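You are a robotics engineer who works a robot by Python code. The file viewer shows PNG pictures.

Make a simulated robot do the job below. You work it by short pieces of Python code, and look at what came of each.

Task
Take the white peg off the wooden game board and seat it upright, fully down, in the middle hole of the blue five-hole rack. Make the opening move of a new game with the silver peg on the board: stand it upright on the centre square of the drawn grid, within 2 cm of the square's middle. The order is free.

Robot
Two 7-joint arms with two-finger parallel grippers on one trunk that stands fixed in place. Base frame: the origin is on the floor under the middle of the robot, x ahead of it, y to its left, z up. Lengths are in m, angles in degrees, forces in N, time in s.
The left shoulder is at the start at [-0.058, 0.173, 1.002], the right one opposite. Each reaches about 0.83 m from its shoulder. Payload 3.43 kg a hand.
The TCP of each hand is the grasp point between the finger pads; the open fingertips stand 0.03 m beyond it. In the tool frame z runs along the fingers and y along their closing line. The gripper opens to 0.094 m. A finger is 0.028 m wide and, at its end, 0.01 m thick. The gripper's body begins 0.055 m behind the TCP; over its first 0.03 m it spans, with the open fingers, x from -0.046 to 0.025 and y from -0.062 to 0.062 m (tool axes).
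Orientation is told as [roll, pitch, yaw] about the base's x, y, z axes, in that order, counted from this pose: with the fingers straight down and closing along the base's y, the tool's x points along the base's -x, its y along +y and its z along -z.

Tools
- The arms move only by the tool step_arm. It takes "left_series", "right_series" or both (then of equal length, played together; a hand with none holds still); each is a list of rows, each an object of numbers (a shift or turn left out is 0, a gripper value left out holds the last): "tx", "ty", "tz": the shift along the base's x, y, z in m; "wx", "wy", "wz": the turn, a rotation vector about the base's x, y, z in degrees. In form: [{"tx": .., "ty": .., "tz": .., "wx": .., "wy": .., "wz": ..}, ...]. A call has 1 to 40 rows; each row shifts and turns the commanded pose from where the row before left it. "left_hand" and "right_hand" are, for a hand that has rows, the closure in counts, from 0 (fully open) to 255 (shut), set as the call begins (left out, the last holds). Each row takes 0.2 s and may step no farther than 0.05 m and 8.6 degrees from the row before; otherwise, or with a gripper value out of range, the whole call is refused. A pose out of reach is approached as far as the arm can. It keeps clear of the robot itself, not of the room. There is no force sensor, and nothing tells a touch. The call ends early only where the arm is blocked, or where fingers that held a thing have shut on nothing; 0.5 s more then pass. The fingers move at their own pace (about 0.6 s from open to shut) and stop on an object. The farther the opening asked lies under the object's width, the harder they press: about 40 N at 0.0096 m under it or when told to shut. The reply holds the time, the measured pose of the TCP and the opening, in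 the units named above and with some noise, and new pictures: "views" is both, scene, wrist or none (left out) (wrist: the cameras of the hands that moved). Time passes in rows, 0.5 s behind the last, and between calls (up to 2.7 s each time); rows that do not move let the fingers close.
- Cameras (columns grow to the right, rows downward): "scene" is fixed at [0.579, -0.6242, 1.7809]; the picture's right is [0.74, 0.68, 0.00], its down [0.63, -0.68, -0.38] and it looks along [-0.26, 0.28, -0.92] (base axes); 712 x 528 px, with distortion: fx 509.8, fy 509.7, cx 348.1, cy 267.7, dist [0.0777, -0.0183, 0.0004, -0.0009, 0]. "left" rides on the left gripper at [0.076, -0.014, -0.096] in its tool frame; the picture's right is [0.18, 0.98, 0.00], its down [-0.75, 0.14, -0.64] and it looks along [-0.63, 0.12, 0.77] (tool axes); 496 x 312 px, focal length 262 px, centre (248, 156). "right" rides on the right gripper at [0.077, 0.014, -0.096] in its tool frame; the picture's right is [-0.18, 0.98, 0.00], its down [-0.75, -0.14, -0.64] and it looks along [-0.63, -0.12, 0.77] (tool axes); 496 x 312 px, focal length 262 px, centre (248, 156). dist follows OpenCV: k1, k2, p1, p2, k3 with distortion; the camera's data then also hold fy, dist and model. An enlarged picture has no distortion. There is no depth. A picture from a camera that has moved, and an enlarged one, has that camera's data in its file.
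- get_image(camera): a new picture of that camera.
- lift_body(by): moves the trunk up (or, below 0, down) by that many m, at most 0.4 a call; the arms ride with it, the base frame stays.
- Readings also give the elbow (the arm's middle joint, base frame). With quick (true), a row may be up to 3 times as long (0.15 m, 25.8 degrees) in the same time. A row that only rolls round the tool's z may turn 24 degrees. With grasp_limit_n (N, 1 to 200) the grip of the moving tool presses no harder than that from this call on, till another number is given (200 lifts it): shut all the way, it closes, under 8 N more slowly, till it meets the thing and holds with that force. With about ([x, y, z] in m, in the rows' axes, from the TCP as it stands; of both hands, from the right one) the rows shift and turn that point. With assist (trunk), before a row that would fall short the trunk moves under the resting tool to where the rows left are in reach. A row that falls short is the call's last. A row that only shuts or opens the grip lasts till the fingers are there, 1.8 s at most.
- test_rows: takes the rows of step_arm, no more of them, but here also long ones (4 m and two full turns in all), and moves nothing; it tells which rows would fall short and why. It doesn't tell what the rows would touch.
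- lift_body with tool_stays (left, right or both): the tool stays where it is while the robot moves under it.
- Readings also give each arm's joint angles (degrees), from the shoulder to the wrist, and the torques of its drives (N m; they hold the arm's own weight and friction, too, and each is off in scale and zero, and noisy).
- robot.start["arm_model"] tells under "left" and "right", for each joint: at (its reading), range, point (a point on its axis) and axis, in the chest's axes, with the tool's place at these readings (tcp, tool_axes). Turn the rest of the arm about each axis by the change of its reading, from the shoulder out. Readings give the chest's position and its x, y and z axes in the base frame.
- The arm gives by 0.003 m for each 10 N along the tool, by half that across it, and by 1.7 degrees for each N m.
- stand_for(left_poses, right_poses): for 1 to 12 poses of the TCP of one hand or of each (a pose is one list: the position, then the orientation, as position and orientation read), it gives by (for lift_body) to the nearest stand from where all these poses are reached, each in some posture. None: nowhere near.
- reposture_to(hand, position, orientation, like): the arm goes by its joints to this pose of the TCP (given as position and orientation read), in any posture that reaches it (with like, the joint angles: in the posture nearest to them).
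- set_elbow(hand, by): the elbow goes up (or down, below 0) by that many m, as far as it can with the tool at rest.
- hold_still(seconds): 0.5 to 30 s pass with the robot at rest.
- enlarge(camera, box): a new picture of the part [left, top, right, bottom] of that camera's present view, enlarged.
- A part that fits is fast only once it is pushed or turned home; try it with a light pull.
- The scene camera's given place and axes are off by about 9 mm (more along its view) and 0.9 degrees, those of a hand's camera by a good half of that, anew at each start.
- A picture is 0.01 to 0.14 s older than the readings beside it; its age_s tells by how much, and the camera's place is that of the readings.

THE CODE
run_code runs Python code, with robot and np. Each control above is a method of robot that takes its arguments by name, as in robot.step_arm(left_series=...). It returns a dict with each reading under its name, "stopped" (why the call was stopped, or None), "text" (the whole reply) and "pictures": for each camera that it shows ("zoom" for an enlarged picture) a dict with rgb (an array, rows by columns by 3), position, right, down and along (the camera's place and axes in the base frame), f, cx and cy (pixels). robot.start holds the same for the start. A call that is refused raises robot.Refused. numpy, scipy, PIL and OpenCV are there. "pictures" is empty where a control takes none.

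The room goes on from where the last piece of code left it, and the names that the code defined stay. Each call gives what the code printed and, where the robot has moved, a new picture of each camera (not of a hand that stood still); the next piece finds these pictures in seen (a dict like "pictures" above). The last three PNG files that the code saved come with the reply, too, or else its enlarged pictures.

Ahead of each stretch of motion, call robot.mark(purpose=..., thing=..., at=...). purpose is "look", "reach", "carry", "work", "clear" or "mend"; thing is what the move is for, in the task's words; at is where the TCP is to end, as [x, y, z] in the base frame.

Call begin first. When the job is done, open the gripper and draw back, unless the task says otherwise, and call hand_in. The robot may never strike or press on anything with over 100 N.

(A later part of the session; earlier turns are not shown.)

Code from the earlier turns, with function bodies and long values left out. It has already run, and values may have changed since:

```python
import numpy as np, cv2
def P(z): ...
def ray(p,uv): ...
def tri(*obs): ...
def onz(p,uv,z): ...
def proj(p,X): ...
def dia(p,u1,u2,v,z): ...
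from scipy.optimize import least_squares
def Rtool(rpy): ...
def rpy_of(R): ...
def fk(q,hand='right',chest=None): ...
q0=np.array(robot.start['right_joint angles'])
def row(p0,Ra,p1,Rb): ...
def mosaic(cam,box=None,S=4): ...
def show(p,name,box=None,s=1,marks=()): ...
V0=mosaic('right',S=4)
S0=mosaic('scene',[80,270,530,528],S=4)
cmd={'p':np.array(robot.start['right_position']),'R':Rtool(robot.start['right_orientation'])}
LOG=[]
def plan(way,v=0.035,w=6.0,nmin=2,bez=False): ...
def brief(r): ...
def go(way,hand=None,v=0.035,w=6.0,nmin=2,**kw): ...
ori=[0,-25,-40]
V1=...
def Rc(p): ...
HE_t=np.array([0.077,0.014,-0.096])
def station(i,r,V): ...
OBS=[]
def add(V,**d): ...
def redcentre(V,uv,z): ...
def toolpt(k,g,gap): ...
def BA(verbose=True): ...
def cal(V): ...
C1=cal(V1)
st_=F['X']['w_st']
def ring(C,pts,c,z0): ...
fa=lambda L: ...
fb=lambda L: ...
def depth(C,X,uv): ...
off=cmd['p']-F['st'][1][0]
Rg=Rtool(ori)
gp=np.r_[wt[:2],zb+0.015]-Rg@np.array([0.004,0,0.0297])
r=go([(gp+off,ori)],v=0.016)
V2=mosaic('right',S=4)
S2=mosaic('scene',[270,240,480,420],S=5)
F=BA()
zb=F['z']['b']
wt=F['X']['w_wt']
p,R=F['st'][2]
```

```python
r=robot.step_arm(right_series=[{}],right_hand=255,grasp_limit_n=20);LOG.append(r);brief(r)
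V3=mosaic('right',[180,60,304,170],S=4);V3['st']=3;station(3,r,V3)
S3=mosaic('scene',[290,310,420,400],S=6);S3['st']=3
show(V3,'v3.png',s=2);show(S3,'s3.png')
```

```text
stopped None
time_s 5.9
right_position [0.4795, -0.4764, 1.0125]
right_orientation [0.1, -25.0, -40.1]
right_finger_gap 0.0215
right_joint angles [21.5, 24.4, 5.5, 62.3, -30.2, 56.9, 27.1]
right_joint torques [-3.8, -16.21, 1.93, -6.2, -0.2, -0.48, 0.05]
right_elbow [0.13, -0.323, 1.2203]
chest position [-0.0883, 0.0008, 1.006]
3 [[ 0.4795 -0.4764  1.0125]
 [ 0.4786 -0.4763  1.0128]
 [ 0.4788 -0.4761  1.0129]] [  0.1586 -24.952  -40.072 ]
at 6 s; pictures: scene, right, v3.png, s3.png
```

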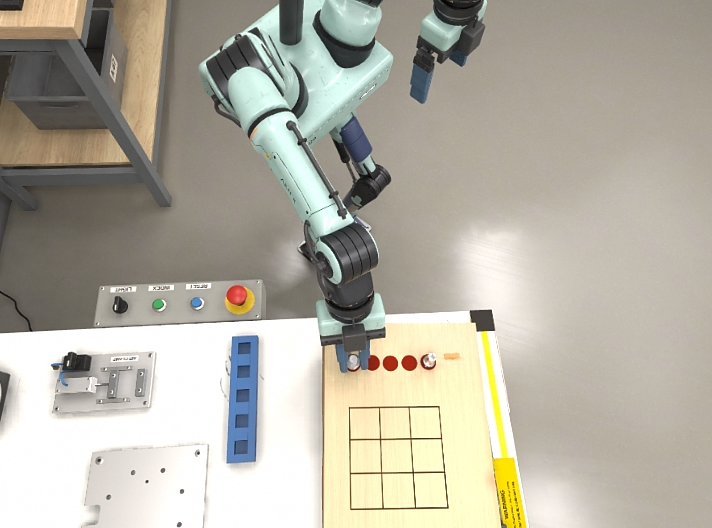

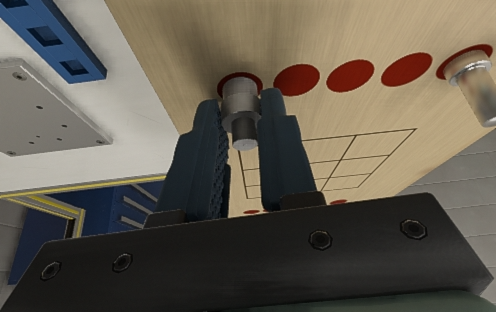

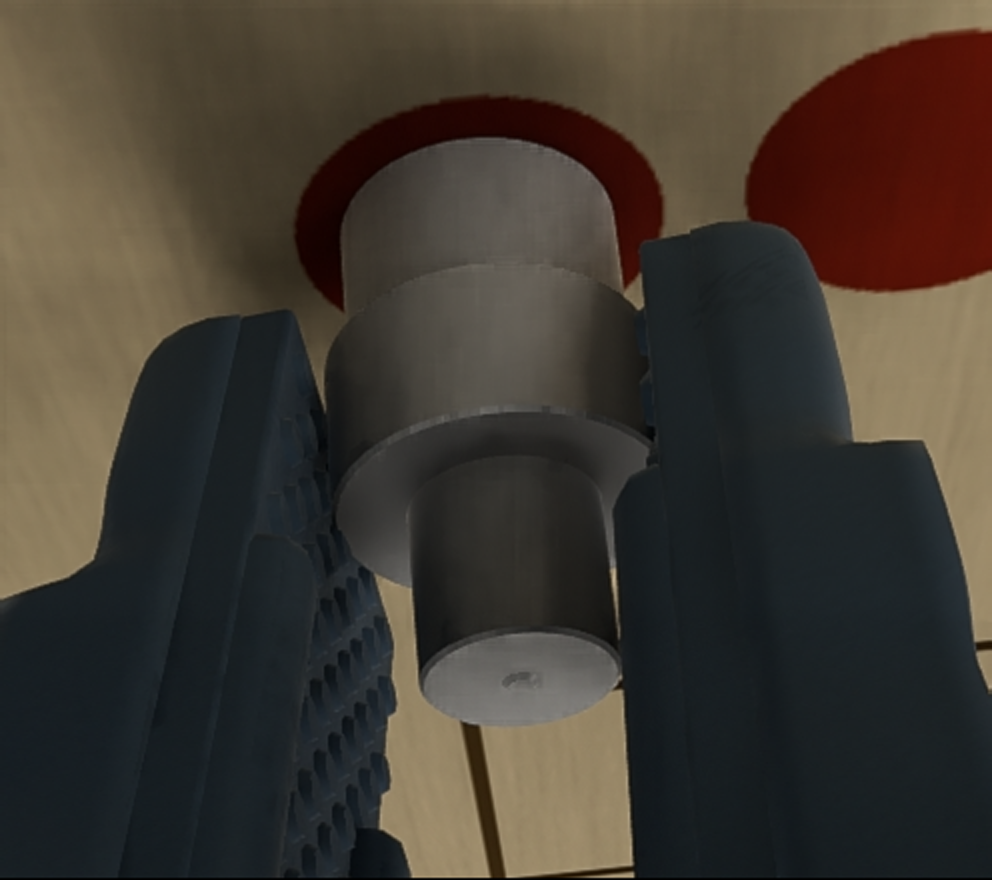

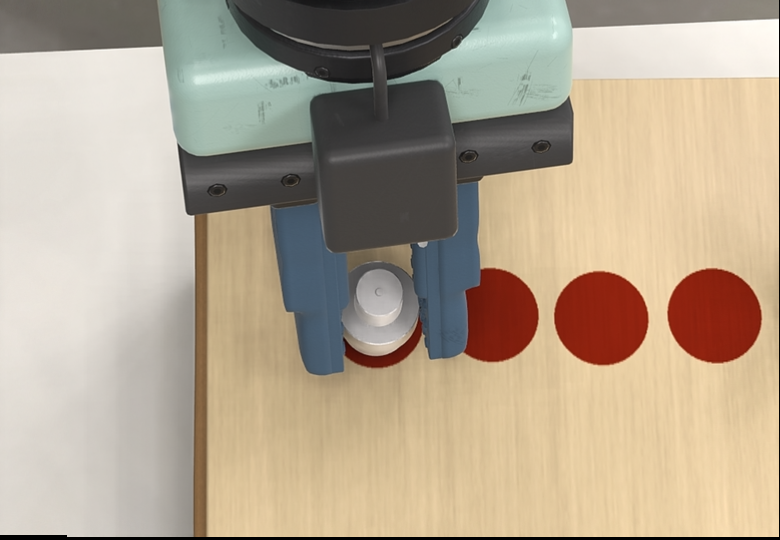

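```python
p,R=F['st'][2]
foot=R.T@(np.r_[wt[:2],zb]-p);upt=R.T@np.array([0,0,1.]);print(foot,upt)
Hc=np.mean([F['X']['r_3'+k] for k in 'abcd'],0);print(Hc)
off=cmd['p']-p;print(off)
oriH=[0,-25,-45]
hov=Hc+[0,0,0.012]-Rtool(oriH)@foot
a0=cmd['p'].copy()
def mix(t,z): return np.r_[a0[:2]+(hov[:2]-a0[:2])*t,z]
way=[(mix(0.02,a0[2]+0.022),ori),(mix(0.25,a0[2]+0.038),[0,-25,-41]),(mix(0.62,a0[2]+0.01),[0,-25,-43]),(mix(0.93,hov[2]+0.065),[0,-25,-44.5]),(hov+off,oriH)]
rows,pp,RR=plan(way,v=0.028);t=robot.test_rows(right_series=rows)['text'];print(t)
if 'every row is in reach' in t:
    robot.mark(purpose='carry',thing='white peg',at=[float(x) for x in hov])
    r=go(way,v=0.028)
    V4=mosaic('right',S=4);V4['st']=4;station(4,r,V4)
    S4=mosaic('scene',[170,310,310,480],S=6);S4['st']=4
    show(V4,'v4.png');show(S4,'s4.png')
```

```text
[ 0.0107 -0.      0.0428] [-0.4215  0.0022 -0.9068]
[ 0.353  -0.6361  0.8134]
[ 0.0003  0.0005 -0.0005]
every row is in reach
stopped None
time_s 10.0
right_position [0.3469, -0.6303, 0.8692]
right_orientation [0.0, -24.8, -45.0]
right_finger_gap 0.0215
right_joint angles [48.7, 26.7, 4.8, 78.0, -15.4, 31.0, 6.3]
right_joint torques [-1.88, -17.09, 1.12, -5.99, -0.03, -0.56, 0.05]
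right_elbow [0.0908, -0.3881, 1.1935]
chest position [-0.0881, 0.0008, 1.0065]
cmd [ 0.3474 -0.6297  0.8682] [  0. -25. -45.] 17 rows
4 [[ 0.3469 -0.6303  0.8692]
 [ 0.3457 -0.6297  0.8691]
 [ 0.3447 -0.6297  0.8686]] [  0.1208 -24.8279 -45.1358]
at 10 s; pictures: scene, right, v4.png, s4.png
```

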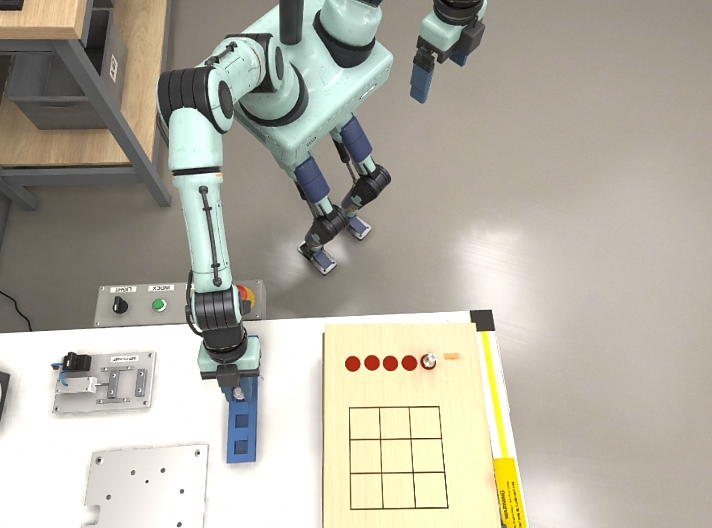

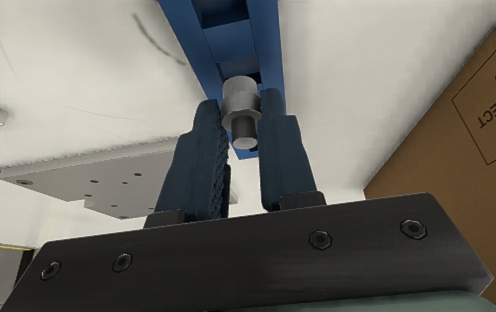

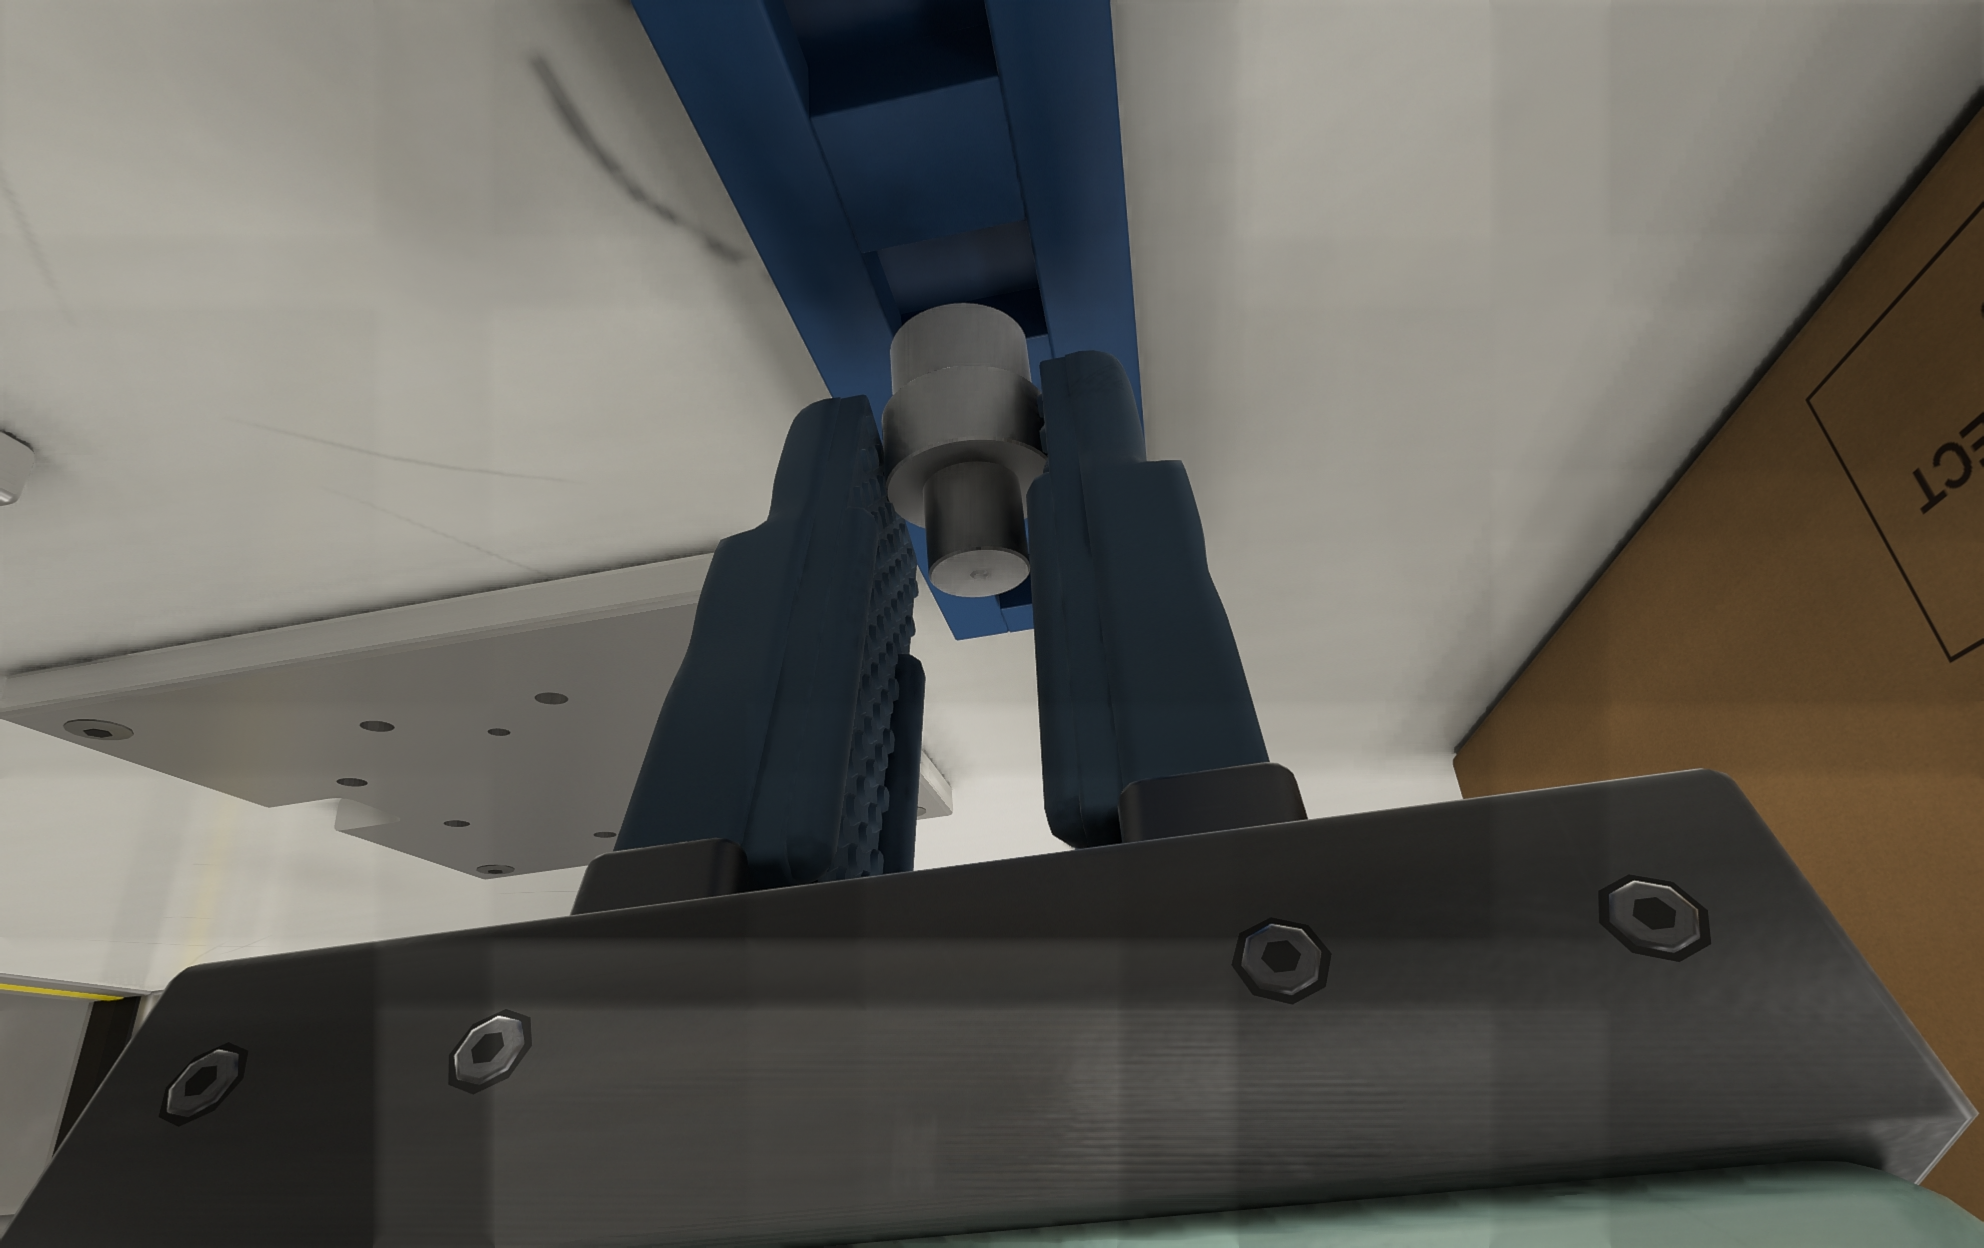

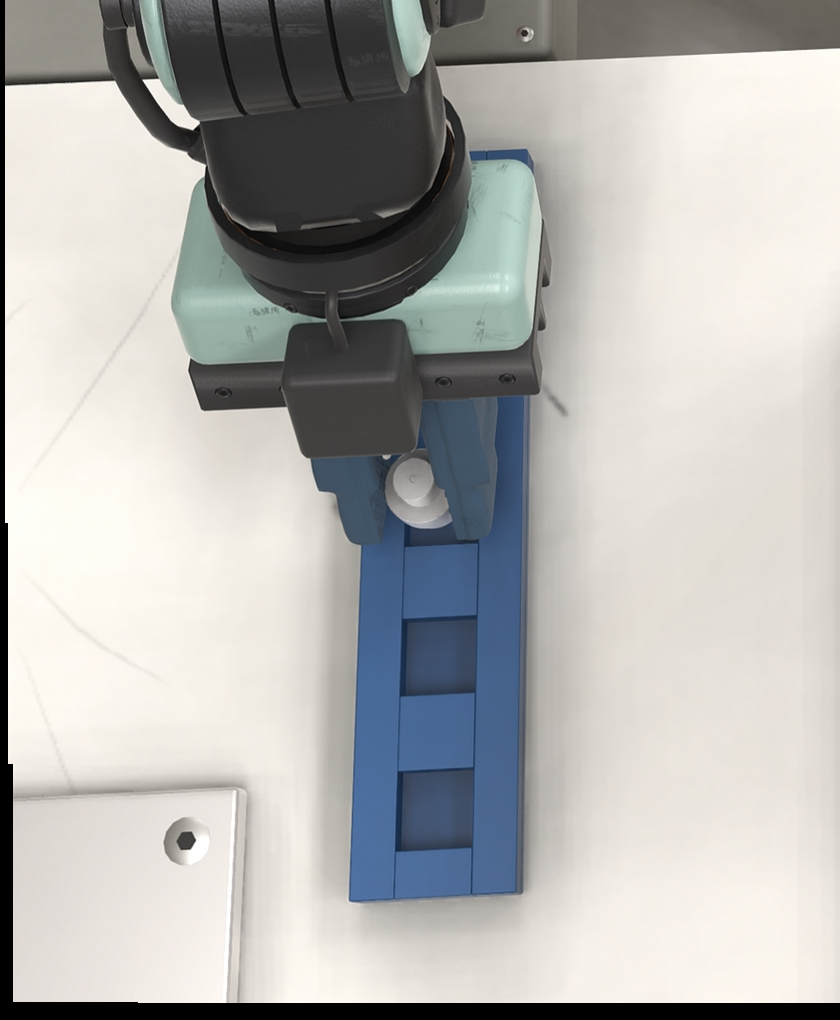

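```python
add(V4,r_3a=(862,254),r_3b=(1026,218),r_3c=(1048,334),r_2c=(998,76),r_2d=(811,118),r_FL=(956,640),r_5d=(1000,609),p_1=(551,698),p_3=(499,732),p_5=(377,726),p_6=(352,782))
add(S0,r_2c=(681,426),r_2d=(633,428),p_5=(233,791),p_6=(142,882))
add(S4,t_sm0=(223.5,392),t_sm2=(444,381.5),t_sm3=(507.5,378.5),r_3c=(478.5,543),r_3d=(404.5,546))
F=BA();zb=F['z']['b'];wt=F['X']['w_wt']
p2,R2=F['st'][2];foot=R2.T@(np.r_[wt[:2],zb]-p2);top=R2.T@(wt-p2)
p,R=F['st'][4];Hc=np.mean([F['X']['r_3'+k] for k in 'abcd'],0)
print('hole',Hc,'foot',p+R@foot,'top',p+R@top,'top tri',tri((cal(V4),(980.5,573)),(cal(S4),(413,478.5))))
th=np.linspace(0,2*np.pi,16,endpoint=False)
mk=[proj(cal(V4),p+R@foot+0.0095*np.array([np.cos(a),np.sin(a),0])) for a in th]+[proj(cal(V4),F['X']['r_3'+k]) for k in 'abcd']
show(V4,'a.png',[820,190,1100,460],3.5,mk)
```

```text
rms 0.4248436859095633 scene [ 0.0053 -0.0049  0.0192] [ 0.8946 -0.8072 -0.8071] he [-0.0039  0.0023  0.0012] [-0.4852  0.3458  0.8259] sd [0.0002 0.0001 0.0008]
g [ 0.0244  0.0217  0.0395 -0.0647  0.0137  0.001   0.0295] {'b': np.float64(0.969519236199266), 'r': np.float64(0.813568515927703), 'p': np.float64(0.8097579509787747)} [0.0008 0.0008 0.0009]
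[[-0.0374 -0.5654  0.3974]
 [ 0.3665  0.6816 -0.0802]
 [-0.4058 -0.1782 -0.2338]
 [ 0.     -0.      0.    ]
 [-0.0814  0.0823 -0.0563]]
hole [ 0.3531 -0.636   0.8136] foot [ 0.3515 -0.6356  0.8256] top [ 0.3516 -0.6357  0.8611] top tri (array([ 0.3515, -0.6357,  0.8607]), [0.00013838461074250542, 0.00013838461074279474])
at 10 s; pictures: a.png
```

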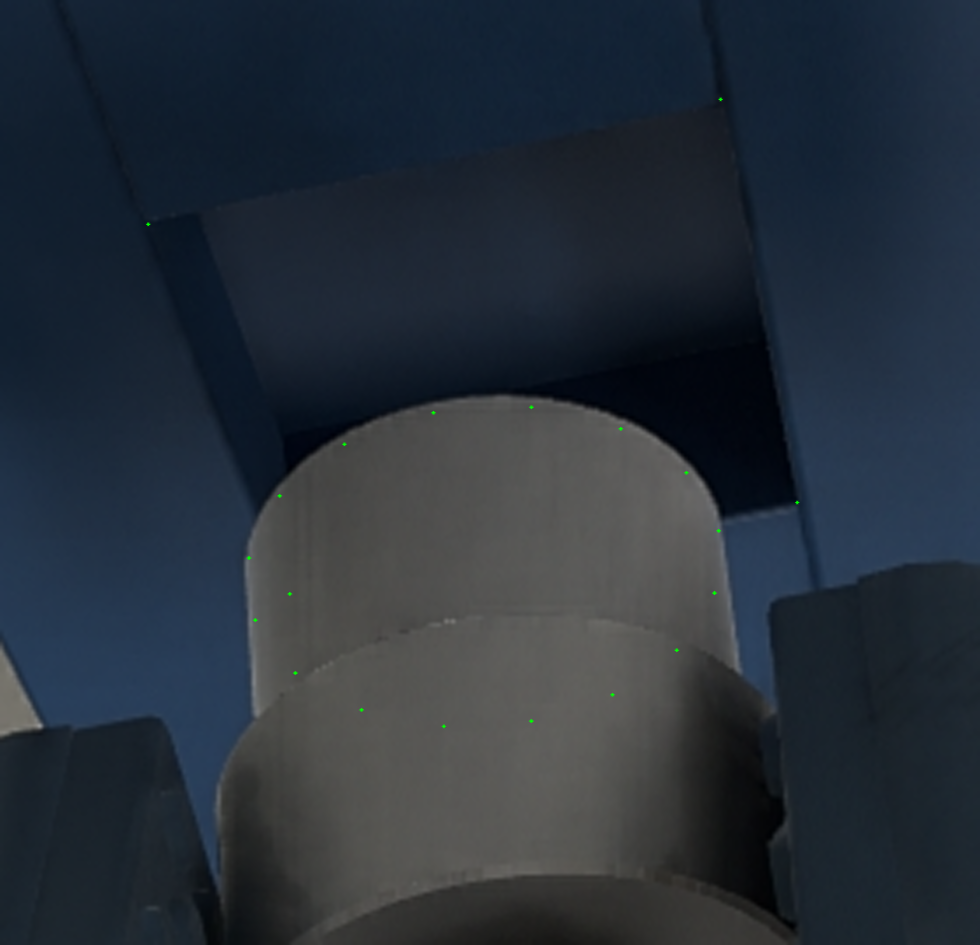

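```python
a0=cmd['p'].copy()
tgt=a0+[0.0011,-0.0003,-0.0212]
robot.mark(purpose='carry',thing='white peg',at=[float(x) for x in tgt])
r=go([(a0+[0.0011,-0.0003,-0.007],oriH),(tgt,oriH)],v=0.005)
V5=mosaic('right',[150,20,340,170],S=4);V5['st']=5;station(5,r,V5)
S5=mosaic('scene',[170,310,310,480],S=6);S5['st']=5
show(V5,'v5.png',s=2);show(S5,'s5.png')
```

```text
stopped None
time_s 11.6
right_position [0.3491, -0.6303, 0.8472]
right_orientation [0.1, -25.0, -45.1]
right_finger_gap 0.0215
right_joint angles [48.2, 29.1, 4.0, 77.9, -15.9, 28.6, 6.9]
right_joint torques [-1.81, -16.96, 1.0, -4.85, -0.09, -0.39, 0.12]
right_elbow [0.1003, -0.3925, 1.184]
chest position [-0.0881, 0.0009, 1.0065]
cmd [ 0.3485 -0.63    0.847 ] [  0. -25. -45.] 6 rows
5 [[ 0.3491 -0.6303  0.8472]
 [ 0.3487 -0.63    0.8477]
 [ 0.3492 -0.6297  0.8474]] [  0.1144 -24.9761 -45.104 ]
at 12 s; pictures: scene, right, v5.png, s5.png
```

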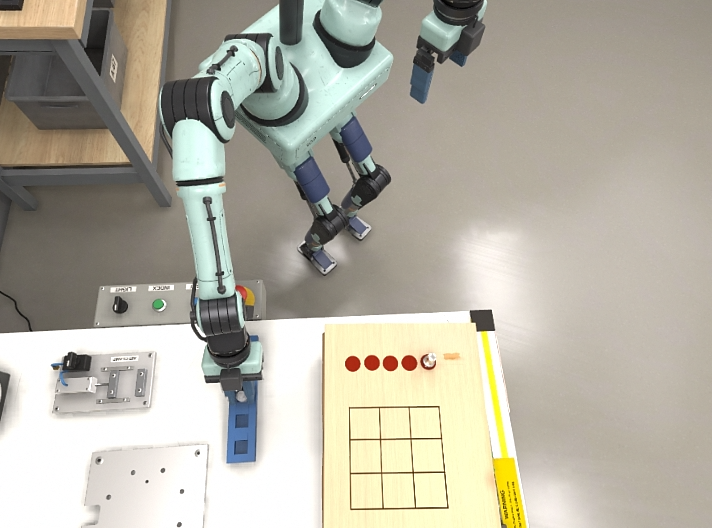

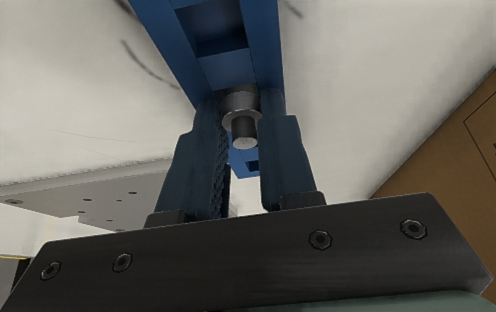

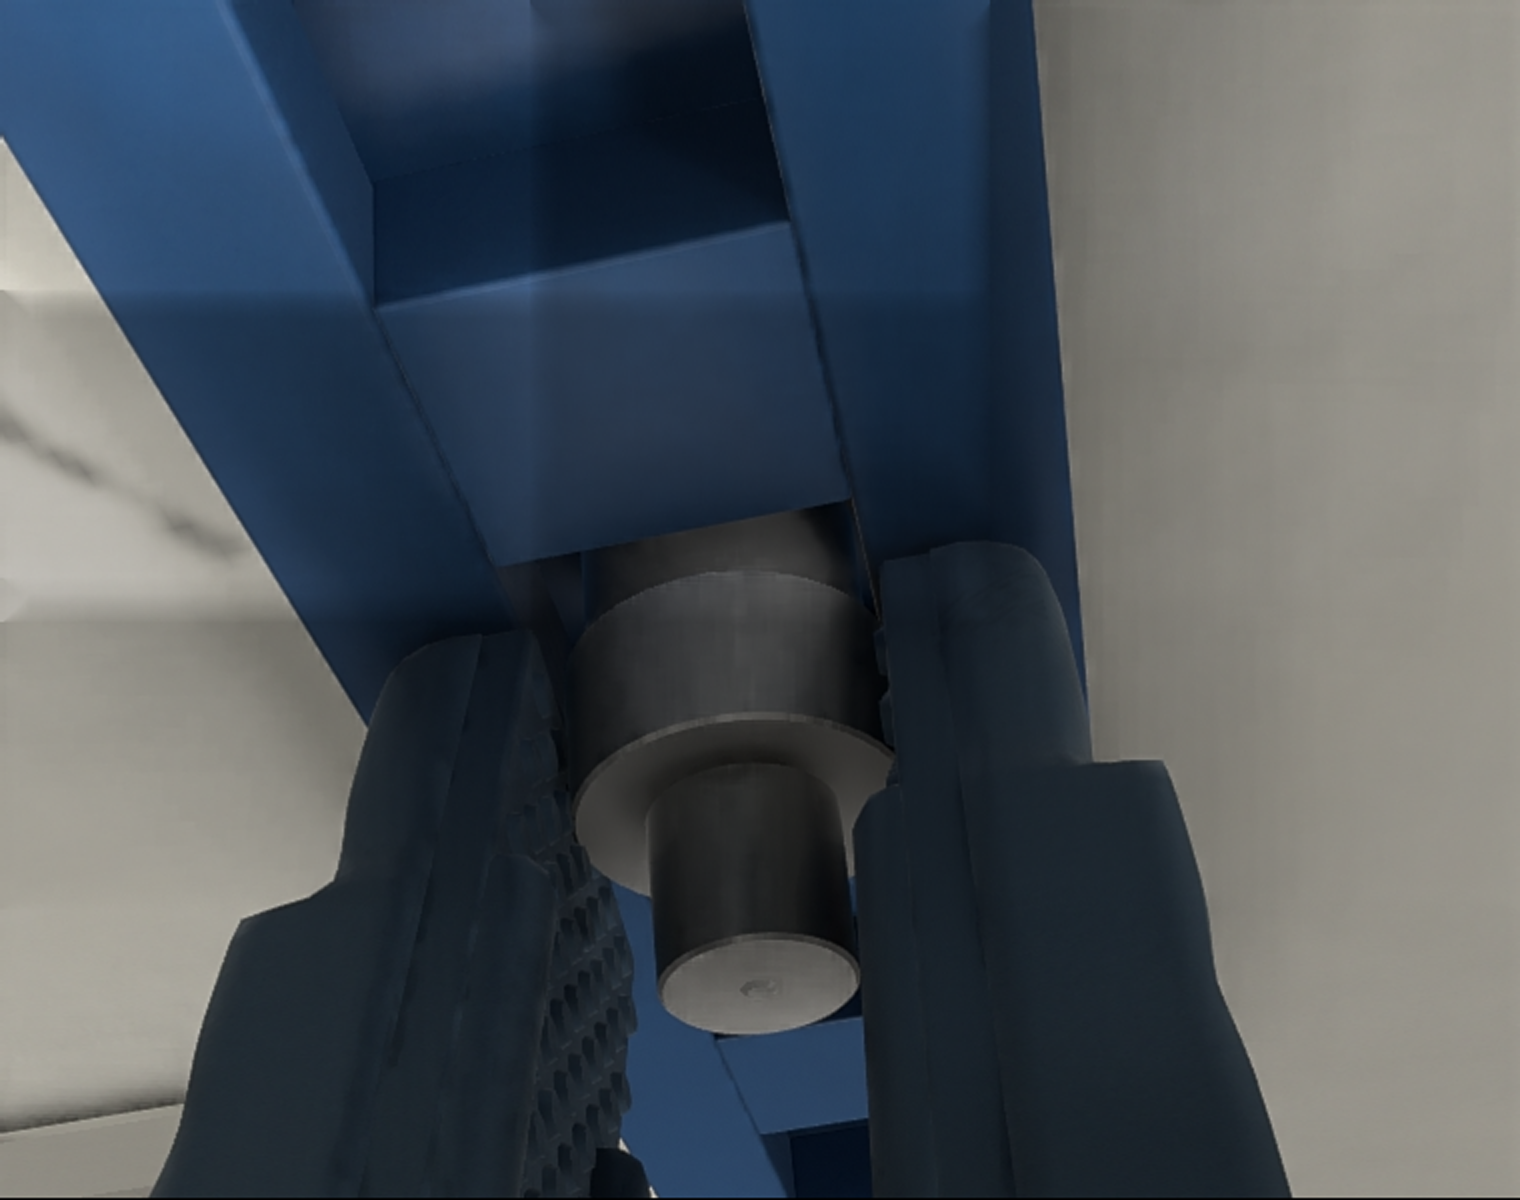

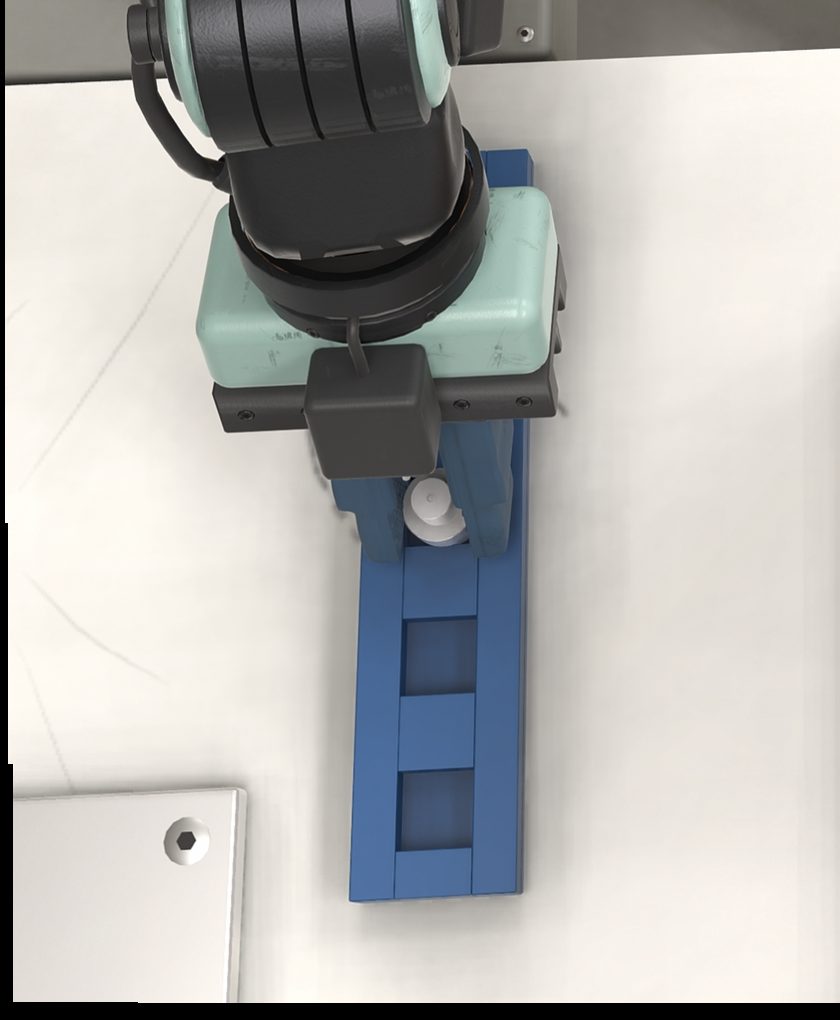

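```python
add(V5,r_3a=(499/2,567/2),r_3b=(851/2,497/2),r_2c=(791/2,223/2),r_2d=(376/2,309/2),r_4d=(716/2,1039/2),r_5a=(762/2,1135/2))
add(S5,t_sm0=(246.5,415),t_sm2=(461.5,404.5),t_sm3=(524,401.5))
F=BA();zb=F['z']['b'];wt=F['X']['w_wt']
Hc=np.mean([F['X']['r_3'+k] for k in 'abcd'],0)
tp=tri((cal(V5),(759.5/2,986/2)),(cal(S5),(431,497.5)))
print('hole',Hc,'top',tp,'foot below rim',Hc[2]-(tp[0][2]-(wt[2]-zb)),'depth',depth(cal(V5),F['X']['r_2d'],(373/2,183/2)))
Gc=np.mean([F['X'][k] for k in ('b_g11','b_g12','b_g21','b_g22')],0);sp=F['X']['w_st'];print(Gc,sp,zb)
sh=fk(q0)[2][1]
print('azim',np.degrees(np.arctan2(*(Gc-sh)[[1,0]])),np.degrees(np.arctan2(*(sp-sh)[[1,0]])))
for tilt in (48,50,52,54,56):
    Rb=Rtool([0,-tilt,-28]);
    for up in (0,0.015):
        pp=Gc+[0,0,0.031+up]-Rb@np.array([0.0,0,0.021])
        w=pp-Rb[:,2]*0.205
        print(tilt,up,pp,np.linalg.norm(w-sh).round(4),'cam h',((pp+Rb@HE_t)[2]-zb).round(4),robot.test_rows(right_series=[row(cmd['p'],cmd['R'],pp,Rb)])['text'])
```

```text
rms 0.4264889466246923 scene [ 0.0054 -0.0049  0.0189] [ 0.9097 -0.8026 -0.797 ] he [-0.004   0.0023  0.0012] [-0.4946  0.3526  0.82  ] sd [0.0002 0.0001 0.0008]
g [ 0.0244  0.0216  0.0394 -0.0648  0.0137  0.001   0.0294] {'b': np.float64(0.9695189060980922), 'r': np.float64(0.8135812309387495), 'p': np.float64(0.809746184861572)} [0.0007 0.0008 0.0008]
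[[ 0.0031 -0.5423  0.3642]
 [ 0.3934  0.7743 -0.1156]
 [-0.3863 -0.0602 -0.2567]
 [ 0.     -0.     -0.    ]
 [-0.0331  0.24   -0.1107]
 [-0.1164 -0.3246  0.1425]]
hole [ 0.3531 -0.6358  0.8136] top (array([ 0.3545, -0.6359,  0.8396]), [6.041763435105895e-05, 6.041763435114536e-05]) foot below rim 0.009492682614747894 depth (array([0.0096]), array([ 1.5312, -0.0126]))
[ 0.6273 -0.5402  0.9695] [ 0.5749 -0.3958  1.0072] 0.9695189060980922
azim -28.190286155075803 -19.4096309949066
48 0 [ 0.6135 -0.5329  1.0146] 0.6284 cam h 0.0521 right hand would fall short: row 1 (row 1: the arm is stretched; short by 0.008 m and 1.0 degrees; the last pose is in reach with the trunk moved by 0.05 m; with assist the robot looks for a place from which the rows are in reach)
48 0.015 [ 0.6135 -0.5329  1.0296] 0.6322 cam h 0.0671 right hand would fall short: row 1 (row 1: the arm is stretched; short by 0.013 m and 1.0 degrees; the last pose is in reach with the trunk moved by 0.05 m; with assist the robot looks for a place from which the rows are in reach)
50 0 [ 0.6131 -0.5327  1.014 ] 0.622 cam h 0.0472 every row is in reach
50 0.015 [ 0.6131 -0.5327  1.029 ] 0.6257 cam h 0.0622 every row is in reach
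52 0 [ 0.6127 -0.5325  1.0134] 0.6158 cam h 0.0424 every row is in reach
52 0.015 [ 0.6127 -0.5325  1.0284] 0.6193 cam h 0.0574 every row is in reach
54 0 [ 0.6123 -0.5323  1.0129] 0.6098 cam h 0.0375 every row is in reach
54 0.015 [ 0.6123 -0.5323  1.0279] 0.6132 cam h 0.0525 every row is in reach
56 0 [ 0.6119 -0.5321  1.0123] 0.604 cam h 0.0326 every row is in reach
56 0.015 [ 0.6119 -0.5321  1.0273] 0.6073 cam h 0.0476 every row is in reach
at 12 s; pictures: scene
```

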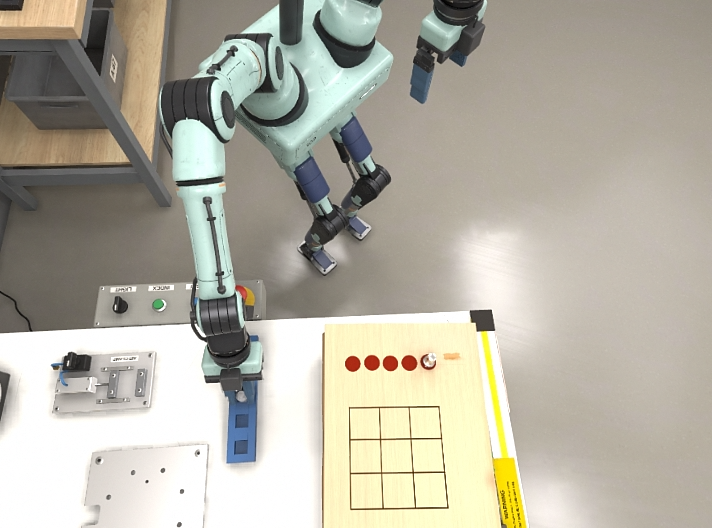

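```python
a0=cmd['p'].copy();tgt=a0+[-0.004,0.012,0.075]
robot.mark(purpose='clear',thing='white peg',at=[float(x) for x in tgt])
r=robot.step_arm(right_series=[{}],right_hand=150);LOG.append(r);print(r['right_finger_gap'],r['stopped'])
if r['right_finger_gap']>0.033:
    r=go([(a0+[-0.001,0.001,0.03],oriH),(tgt,[0,-27,-44])],v=0.024)
V6=mosaic('right',[150,0,340,120],S=4)
S6=mosaic('scene',[180,325,300,470],S=6)
show(V6,'v6.png',s=1.5);show(S6,'s6.png')
```

```text
0.0391 None
stopped None
time_s 13.6
right_position [0.3444, -0.618, 0.9212]
right_orientation [0.0, -27.0, -43.9]
right_finger_gap 0.0391
right_joint angles [47.6, 19.7, 4.9, 81.3, -14.8, 32.7, 5.6]
right_joint torques [-2.23, -16.59, 1.28, -5.62, -0.04, -0.48, 0.03]
right_elbow [0.0746, -0.3706, 1.2217]
chest position [-0.0881, 0.0008, 1.0065]
cmd [ 0.3445 -0.618   0.922 ] [  0. -27. -44.] 5 rows
at 14 s; pictures: scene, right, v6.png, s6.png
```

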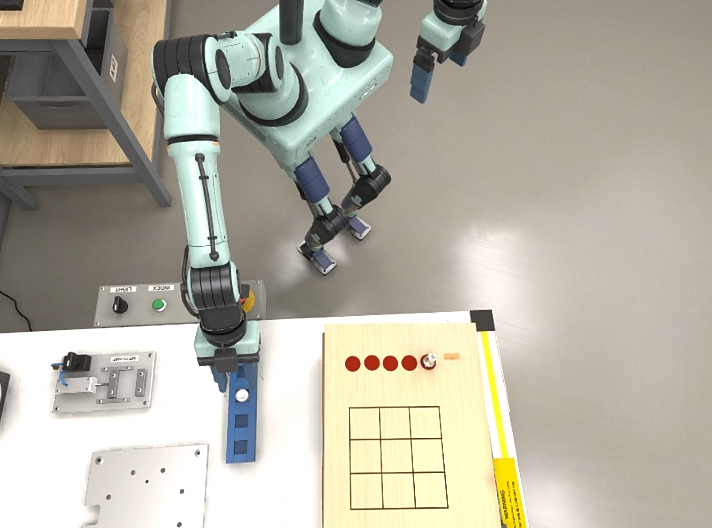

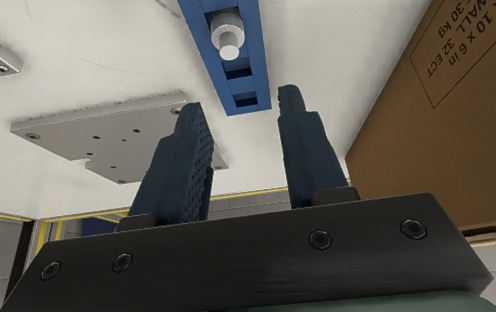

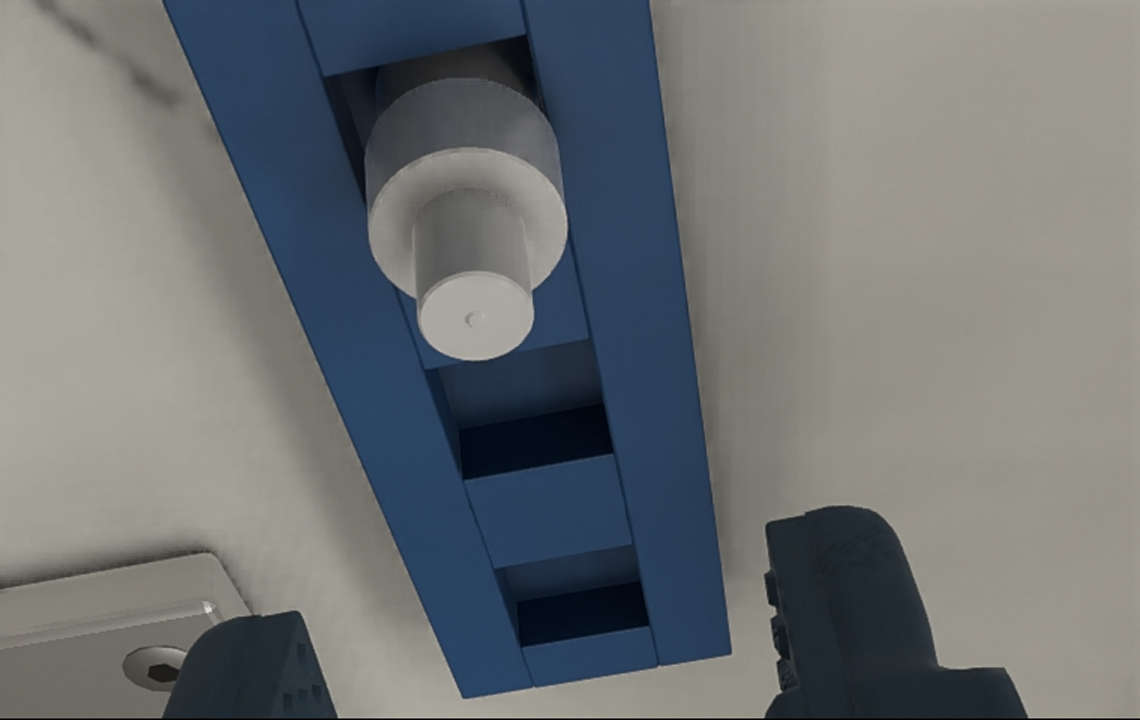

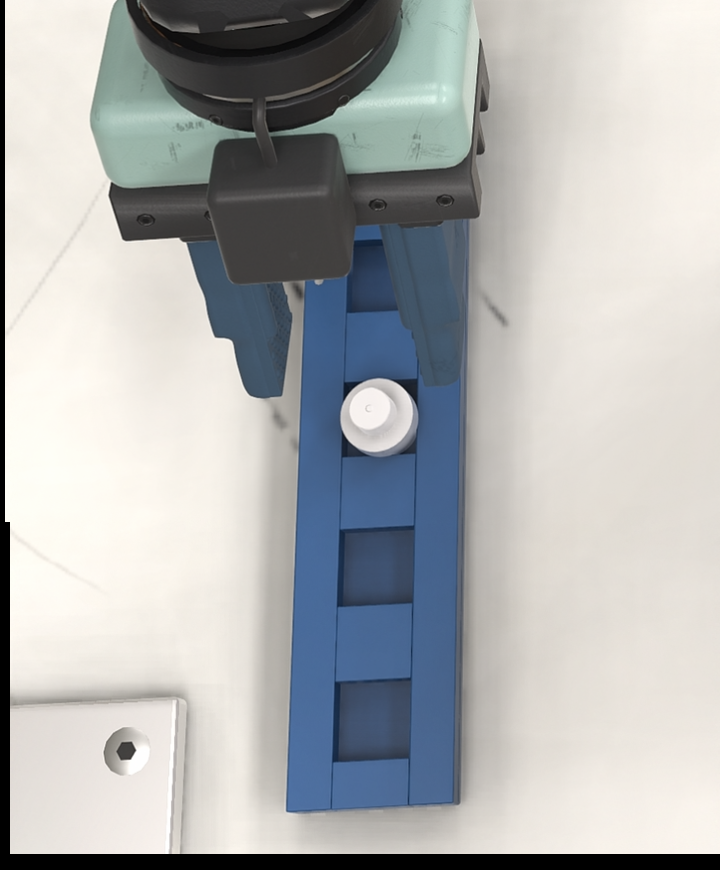

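```python
oriS=[0,-53,-24];Rs_=Rtool(oriS)
gpS=np.r_[sp[:2],zb+0.031]-Rs_@np.array([0,0,0.021])
preS=gpS-Rs_[:,2]*0.05+[0,0,0.005]
way=[([0.353,-0.58,1.02],[0,-33,-40]),([0.425,-0.465,1.07],[0,-44,-31]),(preS,oriS)]
rows,pp,RR=plan(way,v=0.034)
X=F['X'];ex=X['b_g03']-X['b_g00'];ex/=np.linalg.norm(ex);ey=X['b_g30']-X['b_g00'];ey/=np.linalg.norm(ey)
def boxdist(Q):
    d=Q-X['b_NL'];u=d@ex;v_=d@ey
    return np.linalg.norm([max(-u-0.005,u-0.26,0),max(-v_-0.005,v_-0.42,0),max(d[2],0)])
hp=[np.array(t) for t in [(0.014,0.03,0.03),(0.014,-0.03,0.03),(-0.014,0.03,0.03),(0.025,0.062,-0.055),(-0.046,0.062,-0.055),(0.077,0.014,-0.096)]]
cl=[min(boxdist(p+R@h) for h in hp) for p,R in zip(pp,RR)];print(np.round(cl,3))
t=robot.test_rows(right_series=rows+[row(preS,Rs_,gpS,Rs_)])['text'];print(t)
if 'every row is in reach' in t and min(cl)>0.04:
    robot.mark(purpose='reach',thing='silver peg',at=[float(x) for x in preS])
    r=go(way,v=0.034)
    V7=mosaic('right',S=4);V7['st']=7;station(7,r,V7)
    S7=mosaic('scene',[330,280,500,420],S=6);S7['st']=7
    show(V7,'v7.png');show(S7,'s7.png')
```

```text
[0.085 0.085 0.084 0.086 0.092 0.088 0.076 0.063 0.059 0.067 0.069 0.068
 0.066 0.062 0.057 0.053 0.05 ]
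every row is in reach
stopped None
time_s 17.3
right_position [0.5225, -0.373, 1.0502]
right_orientation [-0.3, -53.1, -23.6]
right_finger_gap 0.0391
right_joint angles [17.4, 13.4, 13.3, 92.2, -77.9, 25.9, 66.9]
right_joint torques [-4.2, -13.32, 2.72, -6.62, -0.53, -0.49, 0.11]
right_elbow [0.0858, -0.3001, 1.264]
chest position [-0.0881, 0.0008, 1.0065]
cmd [ 0.5231 -0.3728  1.0482] [ -0. -53. -24.] 16 rows
7 [[ 0.5225 -0.373   1.0502]
 [ 0.5219 -0.3718  1.0493]
 [ 0.5223 -0.3721  1.0502]] [ -0.1872 -53.123  -23.7613]
at 17 s; pictures: scene, right, v7.png, s7.png
```

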